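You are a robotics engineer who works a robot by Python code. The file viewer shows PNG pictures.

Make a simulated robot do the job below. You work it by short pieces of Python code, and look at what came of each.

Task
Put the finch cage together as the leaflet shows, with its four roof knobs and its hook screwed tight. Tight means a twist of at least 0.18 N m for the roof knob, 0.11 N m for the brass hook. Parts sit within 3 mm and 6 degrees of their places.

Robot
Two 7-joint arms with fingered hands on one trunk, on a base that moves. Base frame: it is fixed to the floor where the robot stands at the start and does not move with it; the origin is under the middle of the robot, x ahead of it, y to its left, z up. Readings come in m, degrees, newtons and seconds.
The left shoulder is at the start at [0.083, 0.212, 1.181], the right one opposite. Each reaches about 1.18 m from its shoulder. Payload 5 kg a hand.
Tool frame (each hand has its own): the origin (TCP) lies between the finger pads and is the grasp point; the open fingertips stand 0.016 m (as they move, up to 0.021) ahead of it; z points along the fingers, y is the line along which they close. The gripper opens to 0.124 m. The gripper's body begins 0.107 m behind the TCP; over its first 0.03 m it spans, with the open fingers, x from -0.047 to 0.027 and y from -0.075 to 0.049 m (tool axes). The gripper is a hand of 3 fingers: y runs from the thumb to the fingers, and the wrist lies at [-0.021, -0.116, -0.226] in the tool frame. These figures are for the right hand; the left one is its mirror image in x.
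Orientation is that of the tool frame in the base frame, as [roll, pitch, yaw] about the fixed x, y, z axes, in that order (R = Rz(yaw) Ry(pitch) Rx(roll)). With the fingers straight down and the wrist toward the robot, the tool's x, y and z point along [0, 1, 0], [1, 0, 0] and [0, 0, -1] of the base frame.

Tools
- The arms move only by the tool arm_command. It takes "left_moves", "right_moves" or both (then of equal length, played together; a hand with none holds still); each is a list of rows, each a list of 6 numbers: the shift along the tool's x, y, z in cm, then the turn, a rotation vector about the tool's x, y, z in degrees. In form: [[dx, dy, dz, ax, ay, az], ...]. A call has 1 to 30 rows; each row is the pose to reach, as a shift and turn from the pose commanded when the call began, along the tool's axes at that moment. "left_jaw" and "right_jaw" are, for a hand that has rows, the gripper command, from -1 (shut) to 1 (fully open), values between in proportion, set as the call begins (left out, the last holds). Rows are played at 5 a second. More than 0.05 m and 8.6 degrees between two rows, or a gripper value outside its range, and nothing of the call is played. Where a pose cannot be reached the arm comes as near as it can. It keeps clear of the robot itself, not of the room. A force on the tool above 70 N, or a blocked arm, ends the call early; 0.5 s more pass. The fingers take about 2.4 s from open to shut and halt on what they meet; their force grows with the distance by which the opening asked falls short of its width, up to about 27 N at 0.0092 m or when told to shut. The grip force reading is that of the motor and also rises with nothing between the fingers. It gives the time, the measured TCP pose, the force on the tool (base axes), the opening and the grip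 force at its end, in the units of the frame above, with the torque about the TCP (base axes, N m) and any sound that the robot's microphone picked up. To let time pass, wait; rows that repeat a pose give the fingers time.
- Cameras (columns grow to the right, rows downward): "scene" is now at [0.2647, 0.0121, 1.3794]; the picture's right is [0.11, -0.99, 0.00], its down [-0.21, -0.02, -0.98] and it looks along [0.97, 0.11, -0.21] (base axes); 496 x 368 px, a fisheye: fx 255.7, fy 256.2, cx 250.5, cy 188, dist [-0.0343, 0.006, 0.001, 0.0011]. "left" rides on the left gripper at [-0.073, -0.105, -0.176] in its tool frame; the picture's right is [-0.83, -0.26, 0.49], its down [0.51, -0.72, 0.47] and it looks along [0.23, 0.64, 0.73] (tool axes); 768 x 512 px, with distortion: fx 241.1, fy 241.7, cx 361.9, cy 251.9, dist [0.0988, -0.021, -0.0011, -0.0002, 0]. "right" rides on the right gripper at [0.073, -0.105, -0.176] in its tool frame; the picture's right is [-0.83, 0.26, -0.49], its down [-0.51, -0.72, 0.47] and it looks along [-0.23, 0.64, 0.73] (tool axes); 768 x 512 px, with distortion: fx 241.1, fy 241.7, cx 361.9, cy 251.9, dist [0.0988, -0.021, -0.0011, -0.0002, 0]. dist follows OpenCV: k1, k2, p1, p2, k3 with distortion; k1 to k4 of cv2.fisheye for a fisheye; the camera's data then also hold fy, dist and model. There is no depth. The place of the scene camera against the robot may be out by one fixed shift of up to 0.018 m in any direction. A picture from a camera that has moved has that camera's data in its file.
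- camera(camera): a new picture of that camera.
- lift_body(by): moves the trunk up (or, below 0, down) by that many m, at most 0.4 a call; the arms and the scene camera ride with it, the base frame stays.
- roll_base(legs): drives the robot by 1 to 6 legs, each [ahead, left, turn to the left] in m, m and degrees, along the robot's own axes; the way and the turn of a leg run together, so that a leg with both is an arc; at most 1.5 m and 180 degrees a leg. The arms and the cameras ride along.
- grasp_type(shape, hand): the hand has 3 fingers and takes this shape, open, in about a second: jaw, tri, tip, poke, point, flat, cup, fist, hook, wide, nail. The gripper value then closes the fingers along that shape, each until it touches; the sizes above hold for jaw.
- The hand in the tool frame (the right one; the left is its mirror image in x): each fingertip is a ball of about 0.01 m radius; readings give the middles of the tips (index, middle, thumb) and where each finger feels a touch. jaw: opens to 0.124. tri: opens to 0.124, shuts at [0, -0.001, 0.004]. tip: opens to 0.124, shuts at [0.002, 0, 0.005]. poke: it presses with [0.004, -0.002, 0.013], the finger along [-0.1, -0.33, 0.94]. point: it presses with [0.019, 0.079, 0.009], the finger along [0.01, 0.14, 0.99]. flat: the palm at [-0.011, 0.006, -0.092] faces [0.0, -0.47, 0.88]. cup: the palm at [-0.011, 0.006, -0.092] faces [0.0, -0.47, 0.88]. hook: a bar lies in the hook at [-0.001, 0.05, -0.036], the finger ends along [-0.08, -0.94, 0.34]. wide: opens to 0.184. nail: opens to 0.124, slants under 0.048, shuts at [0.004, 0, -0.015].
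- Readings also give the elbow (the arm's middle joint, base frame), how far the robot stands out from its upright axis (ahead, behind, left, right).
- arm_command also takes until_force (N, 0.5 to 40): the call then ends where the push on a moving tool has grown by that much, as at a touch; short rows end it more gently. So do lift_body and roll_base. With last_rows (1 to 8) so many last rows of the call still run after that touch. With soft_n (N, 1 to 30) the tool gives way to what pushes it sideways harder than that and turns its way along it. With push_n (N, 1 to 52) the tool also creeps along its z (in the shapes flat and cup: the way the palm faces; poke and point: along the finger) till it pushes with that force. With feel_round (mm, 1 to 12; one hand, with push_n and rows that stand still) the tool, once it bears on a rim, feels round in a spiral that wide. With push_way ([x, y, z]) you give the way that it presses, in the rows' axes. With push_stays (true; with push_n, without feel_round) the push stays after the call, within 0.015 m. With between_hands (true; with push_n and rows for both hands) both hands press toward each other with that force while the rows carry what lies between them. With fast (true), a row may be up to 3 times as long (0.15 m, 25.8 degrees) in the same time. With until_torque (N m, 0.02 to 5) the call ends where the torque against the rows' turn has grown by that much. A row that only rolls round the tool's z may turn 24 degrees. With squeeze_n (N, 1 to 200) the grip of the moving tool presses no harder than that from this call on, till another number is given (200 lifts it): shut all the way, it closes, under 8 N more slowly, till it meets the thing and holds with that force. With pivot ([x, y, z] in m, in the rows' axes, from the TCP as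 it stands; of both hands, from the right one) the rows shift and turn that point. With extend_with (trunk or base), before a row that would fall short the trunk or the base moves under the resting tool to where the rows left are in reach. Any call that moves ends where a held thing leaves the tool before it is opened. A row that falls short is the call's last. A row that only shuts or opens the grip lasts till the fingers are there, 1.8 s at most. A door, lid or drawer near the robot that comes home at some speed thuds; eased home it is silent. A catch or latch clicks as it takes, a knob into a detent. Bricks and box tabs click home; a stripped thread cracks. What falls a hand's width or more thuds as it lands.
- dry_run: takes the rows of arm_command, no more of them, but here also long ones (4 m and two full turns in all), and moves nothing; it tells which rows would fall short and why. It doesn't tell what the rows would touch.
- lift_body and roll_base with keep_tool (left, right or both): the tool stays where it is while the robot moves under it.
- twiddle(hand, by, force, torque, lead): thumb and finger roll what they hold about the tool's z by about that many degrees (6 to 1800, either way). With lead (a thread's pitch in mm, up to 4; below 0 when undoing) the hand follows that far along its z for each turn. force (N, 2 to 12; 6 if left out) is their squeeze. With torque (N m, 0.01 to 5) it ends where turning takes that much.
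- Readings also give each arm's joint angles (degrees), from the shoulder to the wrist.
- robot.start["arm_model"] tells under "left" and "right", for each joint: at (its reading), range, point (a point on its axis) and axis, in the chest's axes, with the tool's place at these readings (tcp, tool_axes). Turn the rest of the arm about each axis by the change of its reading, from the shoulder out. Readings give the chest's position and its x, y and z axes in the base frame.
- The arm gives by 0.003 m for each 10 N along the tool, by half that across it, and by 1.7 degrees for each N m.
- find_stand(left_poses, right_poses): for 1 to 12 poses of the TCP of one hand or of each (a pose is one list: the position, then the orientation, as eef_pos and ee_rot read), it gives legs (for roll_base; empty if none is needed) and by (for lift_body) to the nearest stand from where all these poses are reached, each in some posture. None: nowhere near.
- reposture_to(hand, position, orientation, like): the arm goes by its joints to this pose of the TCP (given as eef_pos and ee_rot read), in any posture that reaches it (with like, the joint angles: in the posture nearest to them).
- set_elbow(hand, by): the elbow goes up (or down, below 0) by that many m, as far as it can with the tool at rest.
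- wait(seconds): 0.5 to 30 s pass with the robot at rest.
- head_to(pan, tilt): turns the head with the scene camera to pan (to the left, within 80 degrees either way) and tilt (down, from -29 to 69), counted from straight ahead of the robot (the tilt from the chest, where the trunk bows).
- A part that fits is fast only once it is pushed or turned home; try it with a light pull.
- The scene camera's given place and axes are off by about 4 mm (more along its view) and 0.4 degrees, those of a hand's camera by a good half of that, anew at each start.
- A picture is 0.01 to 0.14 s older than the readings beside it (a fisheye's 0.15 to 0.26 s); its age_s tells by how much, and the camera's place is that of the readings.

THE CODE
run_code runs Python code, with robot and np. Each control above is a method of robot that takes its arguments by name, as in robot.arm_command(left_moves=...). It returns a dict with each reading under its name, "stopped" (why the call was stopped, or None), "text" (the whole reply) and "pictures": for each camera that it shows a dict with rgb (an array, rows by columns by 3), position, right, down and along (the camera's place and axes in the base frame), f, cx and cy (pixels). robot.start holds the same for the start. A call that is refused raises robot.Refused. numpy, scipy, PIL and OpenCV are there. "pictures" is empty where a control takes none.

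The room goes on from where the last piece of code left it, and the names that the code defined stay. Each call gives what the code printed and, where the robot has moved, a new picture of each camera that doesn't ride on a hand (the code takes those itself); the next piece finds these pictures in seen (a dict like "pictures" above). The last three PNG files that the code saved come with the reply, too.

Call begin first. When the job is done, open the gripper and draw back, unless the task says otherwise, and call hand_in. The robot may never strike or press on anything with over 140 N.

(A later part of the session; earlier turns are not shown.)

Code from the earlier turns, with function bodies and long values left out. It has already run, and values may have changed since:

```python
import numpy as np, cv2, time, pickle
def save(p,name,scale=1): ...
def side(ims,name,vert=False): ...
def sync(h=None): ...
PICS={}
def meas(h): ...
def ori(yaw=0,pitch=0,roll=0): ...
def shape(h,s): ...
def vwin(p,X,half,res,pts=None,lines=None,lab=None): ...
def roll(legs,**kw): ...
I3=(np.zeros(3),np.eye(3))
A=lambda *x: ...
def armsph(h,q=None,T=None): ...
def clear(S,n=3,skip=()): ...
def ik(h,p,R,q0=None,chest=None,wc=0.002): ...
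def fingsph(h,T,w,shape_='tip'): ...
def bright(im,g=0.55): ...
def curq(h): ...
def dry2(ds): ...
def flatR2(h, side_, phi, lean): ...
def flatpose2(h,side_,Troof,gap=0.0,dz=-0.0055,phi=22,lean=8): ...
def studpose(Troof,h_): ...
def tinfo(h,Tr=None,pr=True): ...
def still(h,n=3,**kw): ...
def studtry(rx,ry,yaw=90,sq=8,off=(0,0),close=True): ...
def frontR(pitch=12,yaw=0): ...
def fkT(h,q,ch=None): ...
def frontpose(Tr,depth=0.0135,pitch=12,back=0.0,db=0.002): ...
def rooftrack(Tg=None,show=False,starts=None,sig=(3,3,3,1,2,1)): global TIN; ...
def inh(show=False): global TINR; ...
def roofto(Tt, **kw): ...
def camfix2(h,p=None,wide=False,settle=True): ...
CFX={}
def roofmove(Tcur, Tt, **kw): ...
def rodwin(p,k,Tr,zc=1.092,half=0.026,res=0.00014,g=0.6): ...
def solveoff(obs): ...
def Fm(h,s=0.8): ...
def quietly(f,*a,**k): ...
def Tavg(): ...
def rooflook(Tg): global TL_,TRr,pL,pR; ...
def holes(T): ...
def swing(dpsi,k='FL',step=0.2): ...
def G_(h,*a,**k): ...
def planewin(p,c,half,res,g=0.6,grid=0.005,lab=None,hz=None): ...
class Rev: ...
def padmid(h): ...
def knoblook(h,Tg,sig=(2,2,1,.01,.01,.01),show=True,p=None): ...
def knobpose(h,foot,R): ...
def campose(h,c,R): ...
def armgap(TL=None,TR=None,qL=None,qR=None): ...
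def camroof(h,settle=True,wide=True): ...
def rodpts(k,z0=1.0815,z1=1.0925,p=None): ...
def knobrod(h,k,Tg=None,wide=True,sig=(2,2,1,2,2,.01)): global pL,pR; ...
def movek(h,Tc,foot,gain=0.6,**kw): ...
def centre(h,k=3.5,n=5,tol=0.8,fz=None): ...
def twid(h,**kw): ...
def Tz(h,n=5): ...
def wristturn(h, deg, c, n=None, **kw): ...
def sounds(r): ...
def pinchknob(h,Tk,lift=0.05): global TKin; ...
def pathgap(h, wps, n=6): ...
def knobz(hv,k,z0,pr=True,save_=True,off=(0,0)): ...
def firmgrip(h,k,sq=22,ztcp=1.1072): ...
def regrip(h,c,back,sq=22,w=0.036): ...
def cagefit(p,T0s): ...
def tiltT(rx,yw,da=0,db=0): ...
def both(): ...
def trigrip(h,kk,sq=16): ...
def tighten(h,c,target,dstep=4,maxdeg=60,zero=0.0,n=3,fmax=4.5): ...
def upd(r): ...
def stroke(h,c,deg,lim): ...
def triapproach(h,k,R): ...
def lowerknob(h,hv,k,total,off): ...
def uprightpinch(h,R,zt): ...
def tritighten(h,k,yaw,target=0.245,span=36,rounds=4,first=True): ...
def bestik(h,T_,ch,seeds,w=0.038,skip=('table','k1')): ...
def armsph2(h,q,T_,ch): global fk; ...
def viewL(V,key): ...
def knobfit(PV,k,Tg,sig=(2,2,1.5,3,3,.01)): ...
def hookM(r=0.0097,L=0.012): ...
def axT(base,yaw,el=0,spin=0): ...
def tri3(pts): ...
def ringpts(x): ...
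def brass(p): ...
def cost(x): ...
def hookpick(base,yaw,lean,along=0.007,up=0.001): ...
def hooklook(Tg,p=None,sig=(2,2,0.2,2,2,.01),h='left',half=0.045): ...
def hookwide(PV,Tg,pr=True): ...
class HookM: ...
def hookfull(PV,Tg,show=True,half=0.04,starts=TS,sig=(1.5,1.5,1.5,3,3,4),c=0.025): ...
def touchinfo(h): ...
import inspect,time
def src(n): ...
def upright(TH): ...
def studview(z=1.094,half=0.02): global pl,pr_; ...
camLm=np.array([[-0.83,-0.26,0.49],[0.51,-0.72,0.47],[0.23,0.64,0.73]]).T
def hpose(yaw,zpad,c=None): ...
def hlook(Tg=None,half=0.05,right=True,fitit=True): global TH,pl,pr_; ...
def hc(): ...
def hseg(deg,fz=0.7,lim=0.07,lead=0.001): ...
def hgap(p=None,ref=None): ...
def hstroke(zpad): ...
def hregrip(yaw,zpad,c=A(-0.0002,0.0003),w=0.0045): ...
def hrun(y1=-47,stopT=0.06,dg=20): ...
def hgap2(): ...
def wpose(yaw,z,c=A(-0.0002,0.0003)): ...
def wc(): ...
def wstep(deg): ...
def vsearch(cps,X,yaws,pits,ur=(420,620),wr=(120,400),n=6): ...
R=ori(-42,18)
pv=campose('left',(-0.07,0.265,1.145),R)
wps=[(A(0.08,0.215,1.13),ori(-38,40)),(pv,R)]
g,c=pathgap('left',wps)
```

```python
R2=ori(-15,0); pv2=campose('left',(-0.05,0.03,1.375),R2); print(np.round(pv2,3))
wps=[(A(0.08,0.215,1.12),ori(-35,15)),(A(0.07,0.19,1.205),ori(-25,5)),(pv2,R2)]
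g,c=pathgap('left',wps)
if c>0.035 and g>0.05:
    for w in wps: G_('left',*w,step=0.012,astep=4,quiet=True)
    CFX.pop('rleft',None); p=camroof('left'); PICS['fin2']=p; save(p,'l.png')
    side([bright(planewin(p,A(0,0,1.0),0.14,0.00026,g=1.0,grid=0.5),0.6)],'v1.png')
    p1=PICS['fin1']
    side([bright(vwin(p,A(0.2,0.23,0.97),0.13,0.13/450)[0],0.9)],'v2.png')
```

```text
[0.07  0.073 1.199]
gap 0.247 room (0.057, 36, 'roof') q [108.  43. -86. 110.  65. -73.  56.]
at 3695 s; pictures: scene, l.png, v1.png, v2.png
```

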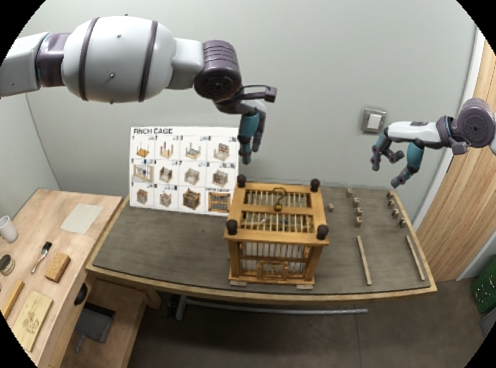

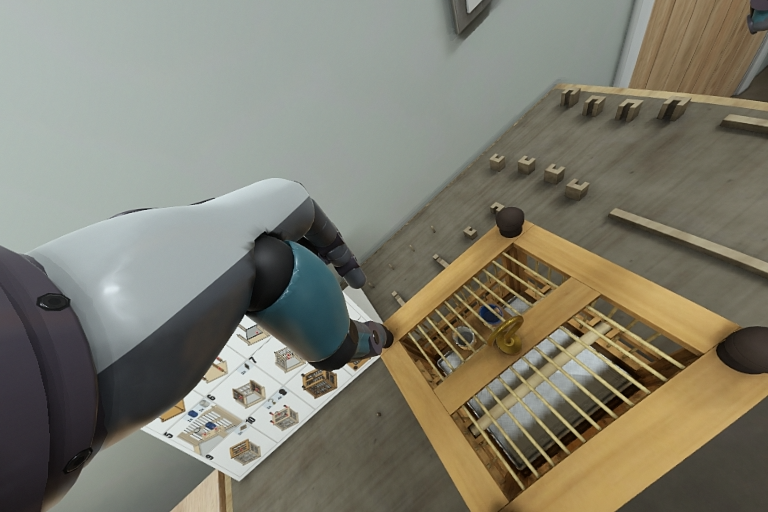

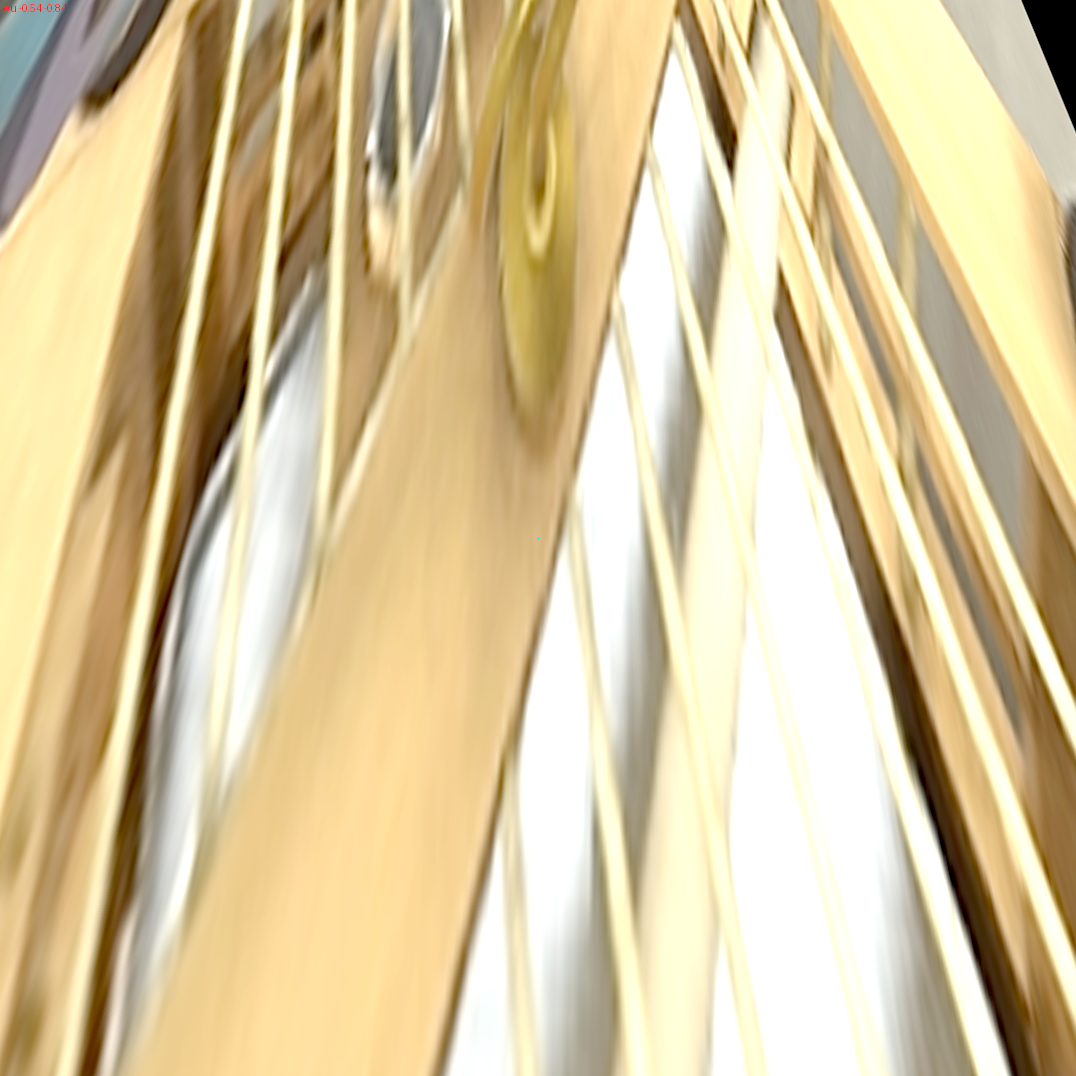

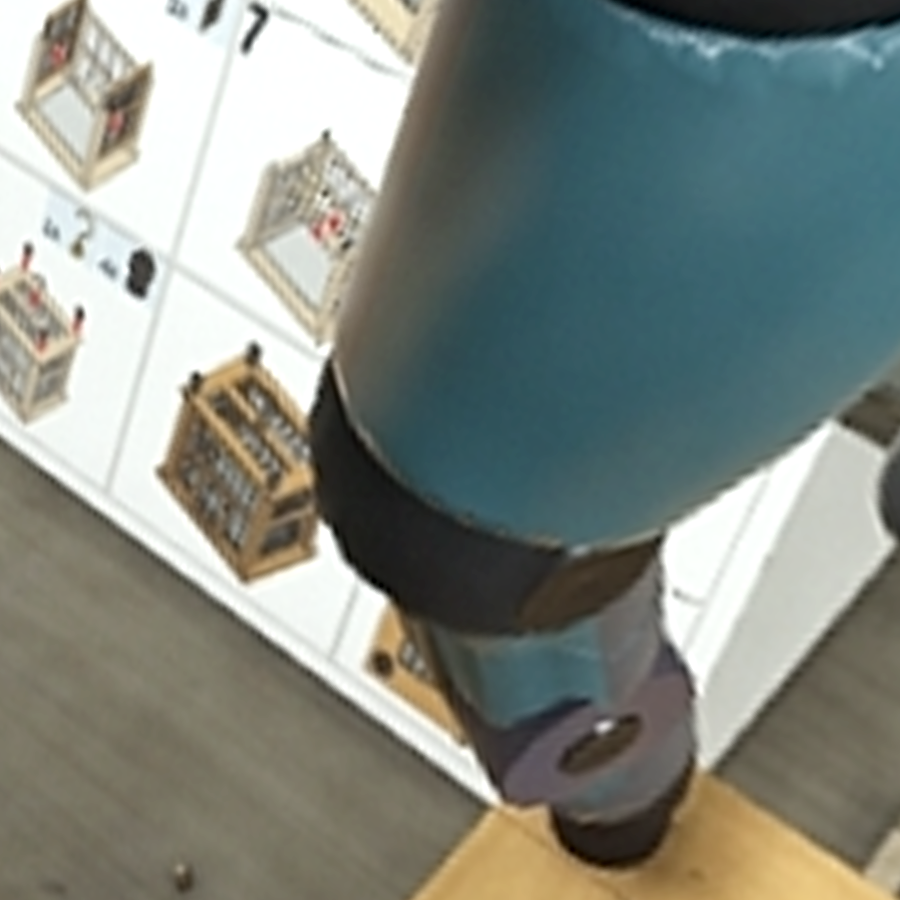

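```python
p=PICS['fin2']
side([bright(vwin(p,A(0.01,0,1.0),0.15,0.15/500)[0],0.7)],'v1.png')
R3=ori(8,50); pv3=campose('left',(-0.27,0.12,1.18),R3); print(np.round(pv3,3))
wps=[(A(0.0,0.17,1.21),ori(0,25)),(A(-0.05,0.21,1.19),R3),(pv3,R3)]
g,c=pathgap('left',wps); s=ik('left',pv3,R3,curq('left')); print(np.round(s[0]),s[1:])
vsearch([(-0.24,0.12,1.16),(-0.24,0.16,1.14),(-0.22,0.2,1.14),(-0.26,0.15,1.18)],(-0.09,0,0.96),(-45,-30,-15,0),(10,25,40,55),ur=(420,660),wr=(120,450))
```

```text
[-0.08   0.22   1.147]
gap 0.261 room (0.07, 42, 'kBL') q [ 74.  64. -91. 144. -31. -90.  95.]
[ 74.  64. -90. 144. -31. -90.  95.] (np.float64(0.328794628482051), np.float64(2.842170943040401e-14))
(0.044, (-0.22, 0.2, 1.14), -30, 10, 508, 171, (0.044, 34, 'roof'), [-0.067, 0.196, 0.985], [66.0, 69.0, -71.0, 130.0, 40.0, -46.0, 42.0])
(0.027, (-0.22, 0.2, 1.14), -30, 25, 551, 231, (0.027, 36, 'roof'), [-0.037, 0.178, 1.025], [62.0, 70.0, -69.0, 130.0, 22.0, -36.0, 55.0])
(0.024, (-0.22, 0.2, 1.14), -30, 40, 610, 299, (0.024, 41, 'roof'), [-0.016, 0.166, 1.073], [68.0, 72.0, -77.0, 131.0, -11.0, -29.0, 84.0])
(0.008, (-0.22, 0.2, 1.14), -45, 55, 596, 404, (0.008, 31, 'roof'), [-0.024, 0.107, 1.125], [44.0, 64.0, -48.0, 127.0, -28.0, -8.0, 91.0])
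(-0.001, (-0.22, 0.2, 1.14), -45, 10, 446, 194, (-0.001, 34, 'roof'), [-0.074, 0.157, 0.985], [69.0, 66.0, -73.0, 127.0, 54.0, -41.0, 22.0])
(-0.005, (-0.22, 0.2, 1.14), -45, 40, 529, 317, (-0.005, 42, 'roof'), [-0.032, 0.115, 1.073], [61.0, 68.0, -67.0, 128.0, 15.0, -15.0, 54.0])
at 3696 s; pictures: scene, v1.png
```

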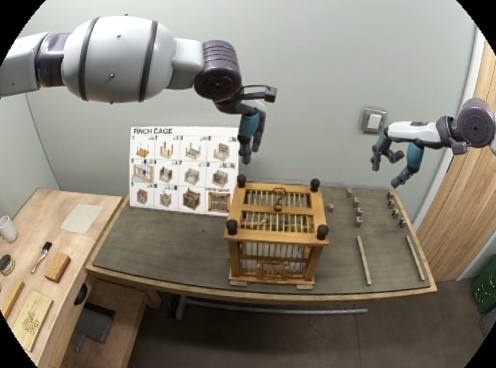

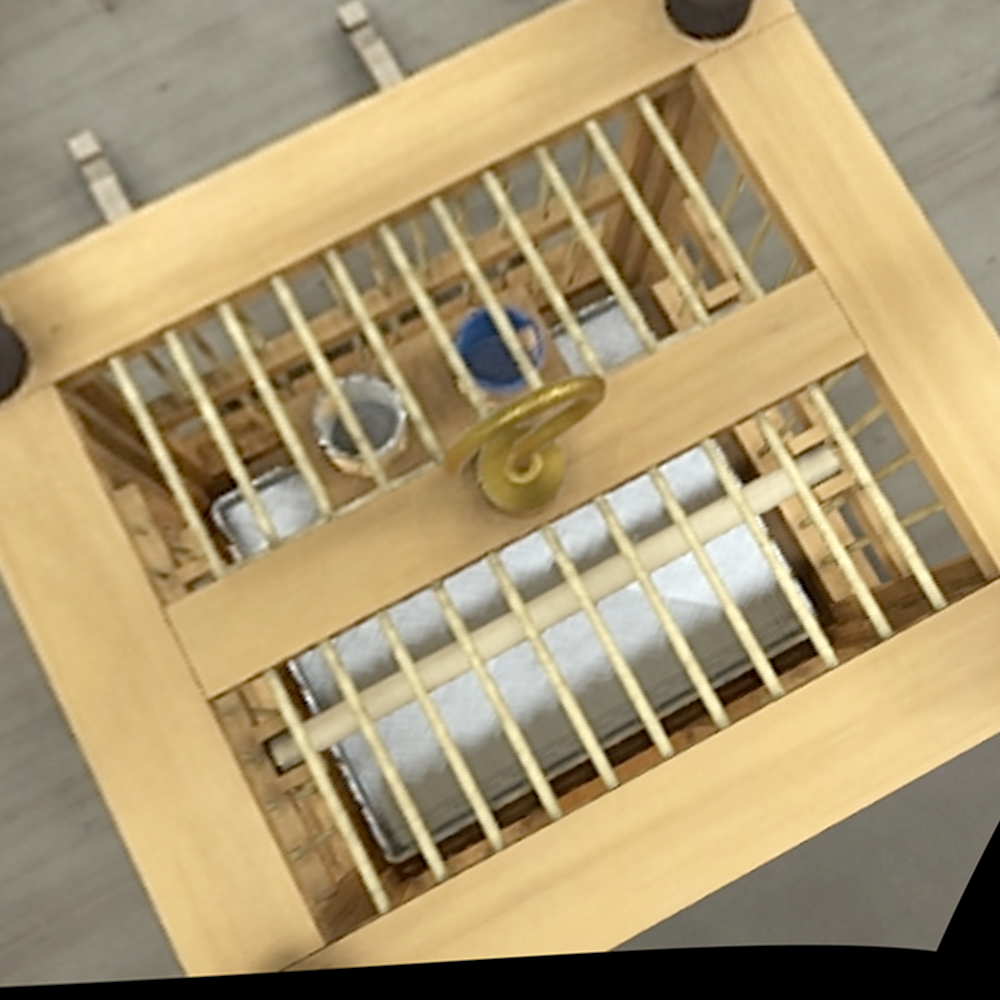

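```python
pv4=campose('left',(0.035,-0.01,1.375),R2); print(np.round(pv4,3))
g,c=pathgap('left',[(pv4,R2)])
if c>0.035 and g>0.05:
    G_('left',pv4,R2,step=0.012,quiet=True)
    CFX.pop('rleft',None); p=camroof('left'); PICS['fin3']=p
    side([bright(vwin(p,A(0.01,0,1.0),0.15,0.15/500)[0],0.7)],'v1.png')
```

```text
[0.155 0.033 1.199]
gap 0.2 room (0.068, 32, 'hook') q [106.  34. -85.  95.  66. -71.  49.]
at 3700 s; pictures: scene, v1.png
```

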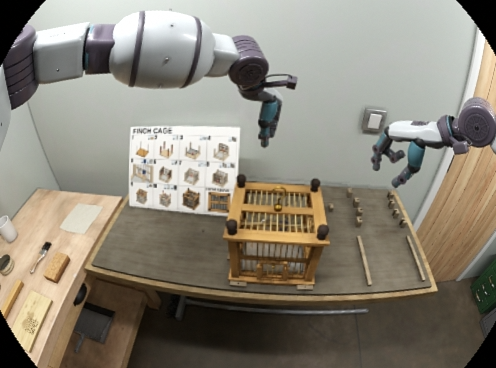

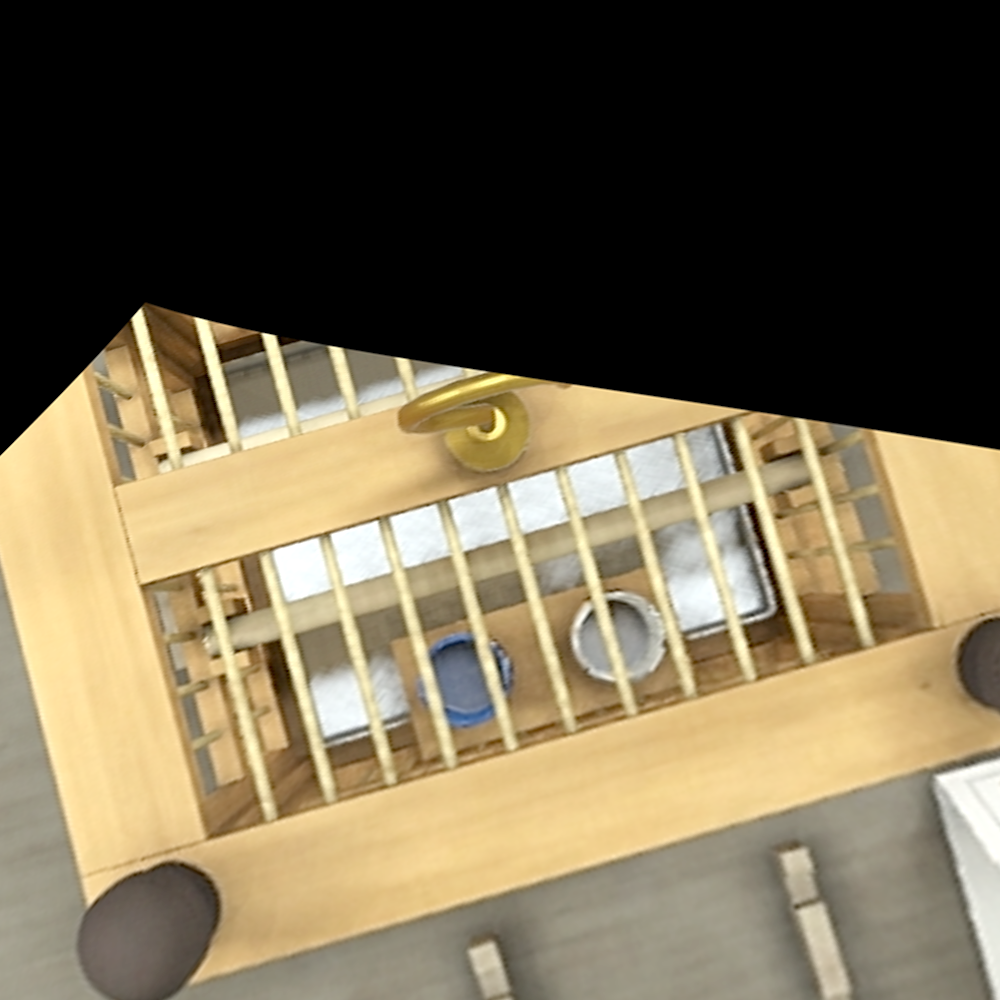

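```python
wps=[(A(0.06,0.2,1.22),ori(-15,5)),(A(-0.02,0.23,1.2),ori(-15,15))]
g,c=pathgap('left',wps)
assert c>0.04
for w in wps: G_('left',*w,step=0.015,quiet=True)
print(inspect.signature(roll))
r=robot.roll_base(legs=[[-0.2,0,0]]); upd(r); sync(); print(r['stopped'],np.round(meas('left')[0],3),np.round(meas('right')[0],3))
vsearch([(-0.36,0.12,1.12),(-0.36,0.16,1.10),(-0.33,0.1,1.15)],(-0.09,0,0.98),(-15,0,15,30),(0,15,30,45),ur=(450,640),wr=(120,420))
```

```text
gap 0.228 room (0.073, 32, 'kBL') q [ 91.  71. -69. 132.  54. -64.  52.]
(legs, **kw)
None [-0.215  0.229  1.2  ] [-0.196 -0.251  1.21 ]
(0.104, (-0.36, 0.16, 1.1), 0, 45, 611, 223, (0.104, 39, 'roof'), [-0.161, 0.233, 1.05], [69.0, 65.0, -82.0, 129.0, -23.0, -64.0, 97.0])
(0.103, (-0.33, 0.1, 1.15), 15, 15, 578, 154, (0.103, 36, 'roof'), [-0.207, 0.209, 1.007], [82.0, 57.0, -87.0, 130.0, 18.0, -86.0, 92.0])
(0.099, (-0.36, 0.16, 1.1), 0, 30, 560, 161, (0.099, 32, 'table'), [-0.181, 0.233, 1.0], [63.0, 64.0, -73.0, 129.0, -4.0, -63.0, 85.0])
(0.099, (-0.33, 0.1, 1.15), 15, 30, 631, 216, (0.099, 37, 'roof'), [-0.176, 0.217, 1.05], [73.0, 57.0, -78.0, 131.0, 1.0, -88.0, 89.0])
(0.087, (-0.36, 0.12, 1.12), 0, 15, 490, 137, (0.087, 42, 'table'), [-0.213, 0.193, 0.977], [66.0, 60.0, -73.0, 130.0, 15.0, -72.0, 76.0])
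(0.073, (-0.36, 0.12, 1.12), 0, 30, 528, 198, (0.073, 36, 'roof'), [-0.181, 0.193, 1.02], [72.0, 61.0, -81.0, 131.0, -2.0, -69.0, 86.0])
at 3709 s; pictures: scene
```

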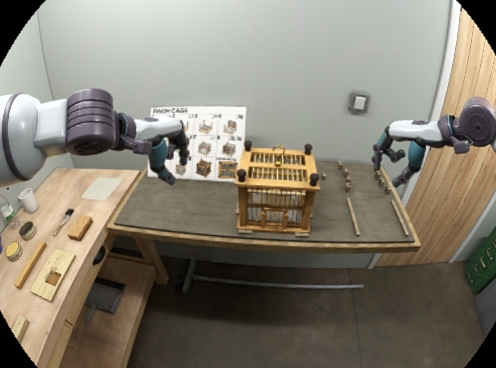

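```python
R5=ori(5,35); pv5=campose('left',(-0.33,0.1,1.13),R5); print(np.round(pv5,3))
g,c=pathgap('left',[(pv5,R5)])
if c>0.05:
    G_('left',pv5,R5,step=0.015,astep=4,quiet=True)
    CFX.pop('rleft',None); p=camroof('left'); PICS['fin4']=p
    side([bright(vwin(p,A(-0.08,0,1.01),0.17,0.17/500)[0],0.7)],'v1.png')
from PIL import Image
a=Image.fromarray(robot.start['pictures']['scene']['rgb']).resize((992,736)); b=Image.fromarray(robot.camera(camera='scene')['pictures']['scene']['rgb']).resize((992,736))
side([a,b],'v2.png')
```

```text
[-0.15   0.189  1.046]
gap 0.345 room (0.059, 38, 'roof') q [ 46.  49. -48. 128.  -8. -73.  68.]
at 3713 s; pictures: scene, v1.png, v2.png
```

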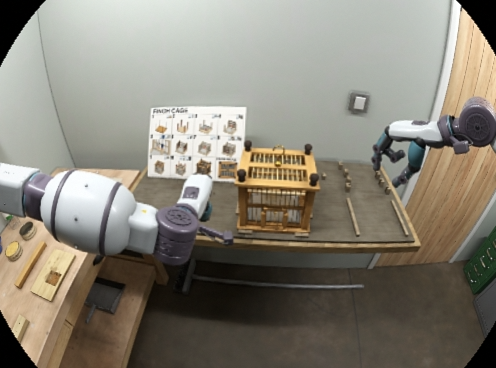

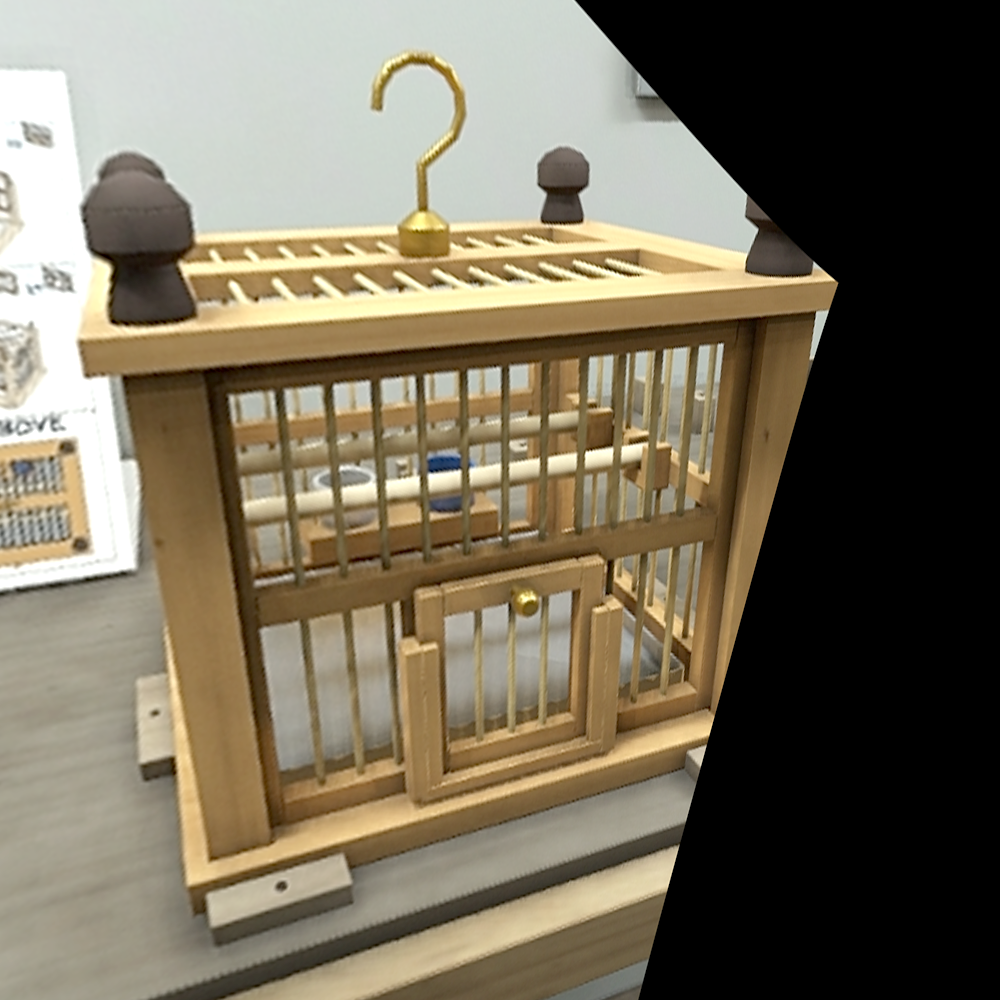

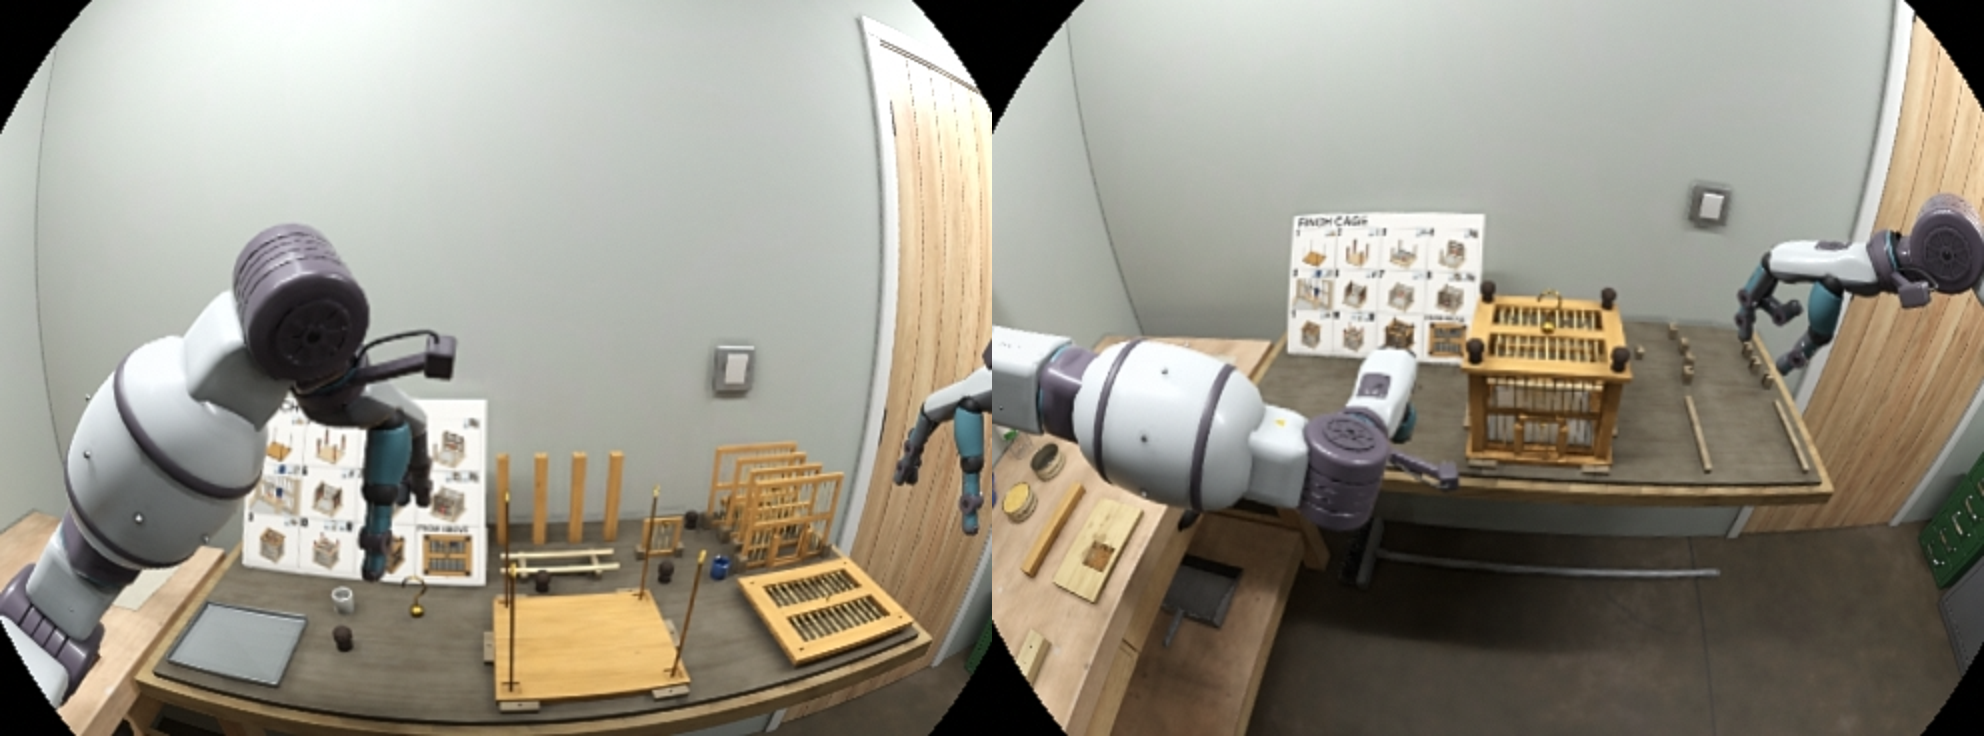

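```python
wps=[(A(-0.2,0.25,1.12),ori(0,25)),(A(-0.22,0.27,1.19),ori(-15,15))]
g,c=pathgap('left',wps)
assert c>0.05
for w in wps: G_('left',*w,step=0.015,astep=4,quiet=True)
shape('left','jaw'); shape('right','jaw')
r=robot.arm_command(left_moves=[[0]*6]*5,right_moves=[[0]*6]*5,left_jaw=1,right_jaw=1); upd(r)
r=robot.wait(seconds=2); print(r['left_gripper_width'],r['right_gripper_width'],r['left_mean force'],r['right_mean force'],np.round(meas('left')[0],3),np.round(meas('right')[0],3))
```

```text
gap 0.356 room (0.071, 39, 'roof') q [ 84.  76. -63. 132.  55. -59.  47.]
L t=3719 p=[-0.2191  0.2698  1.1904] o=[  0.1 -15.1 -14.6] F=[ 0.6  0.4 -0.2] T=[-0.01  0.   -0.01] w=0.1161 g=0.1 elb=[-0.67  0.67  1.41]
R t=3720 p=[-0.1944 -0.2507  1.2101] o=[-0.1 -9.9 40.1] F=[ 0.   0.1 -0.6] T=[-0.03  0.   -0.01] w=0.114 g=0.1 elb=[-0.63 -0.66  1.4 ]
0.1173 0.1163 [-0.11, 0.04, 0.22] [-0.12, 0.03, -0.08] [-0.219  0.27   1.19 ] [-0.194 -0.251  1.21 ]
at 3723 s; pictures: scene
```

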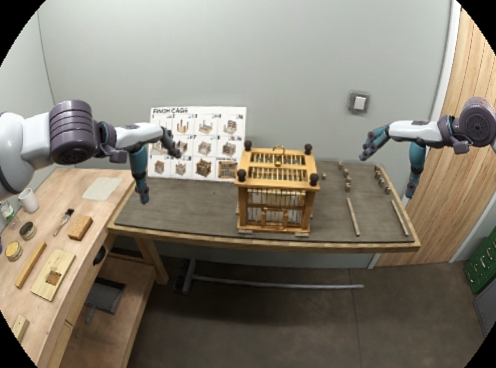

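Request:
hand_in()

```text
Handed in.
```

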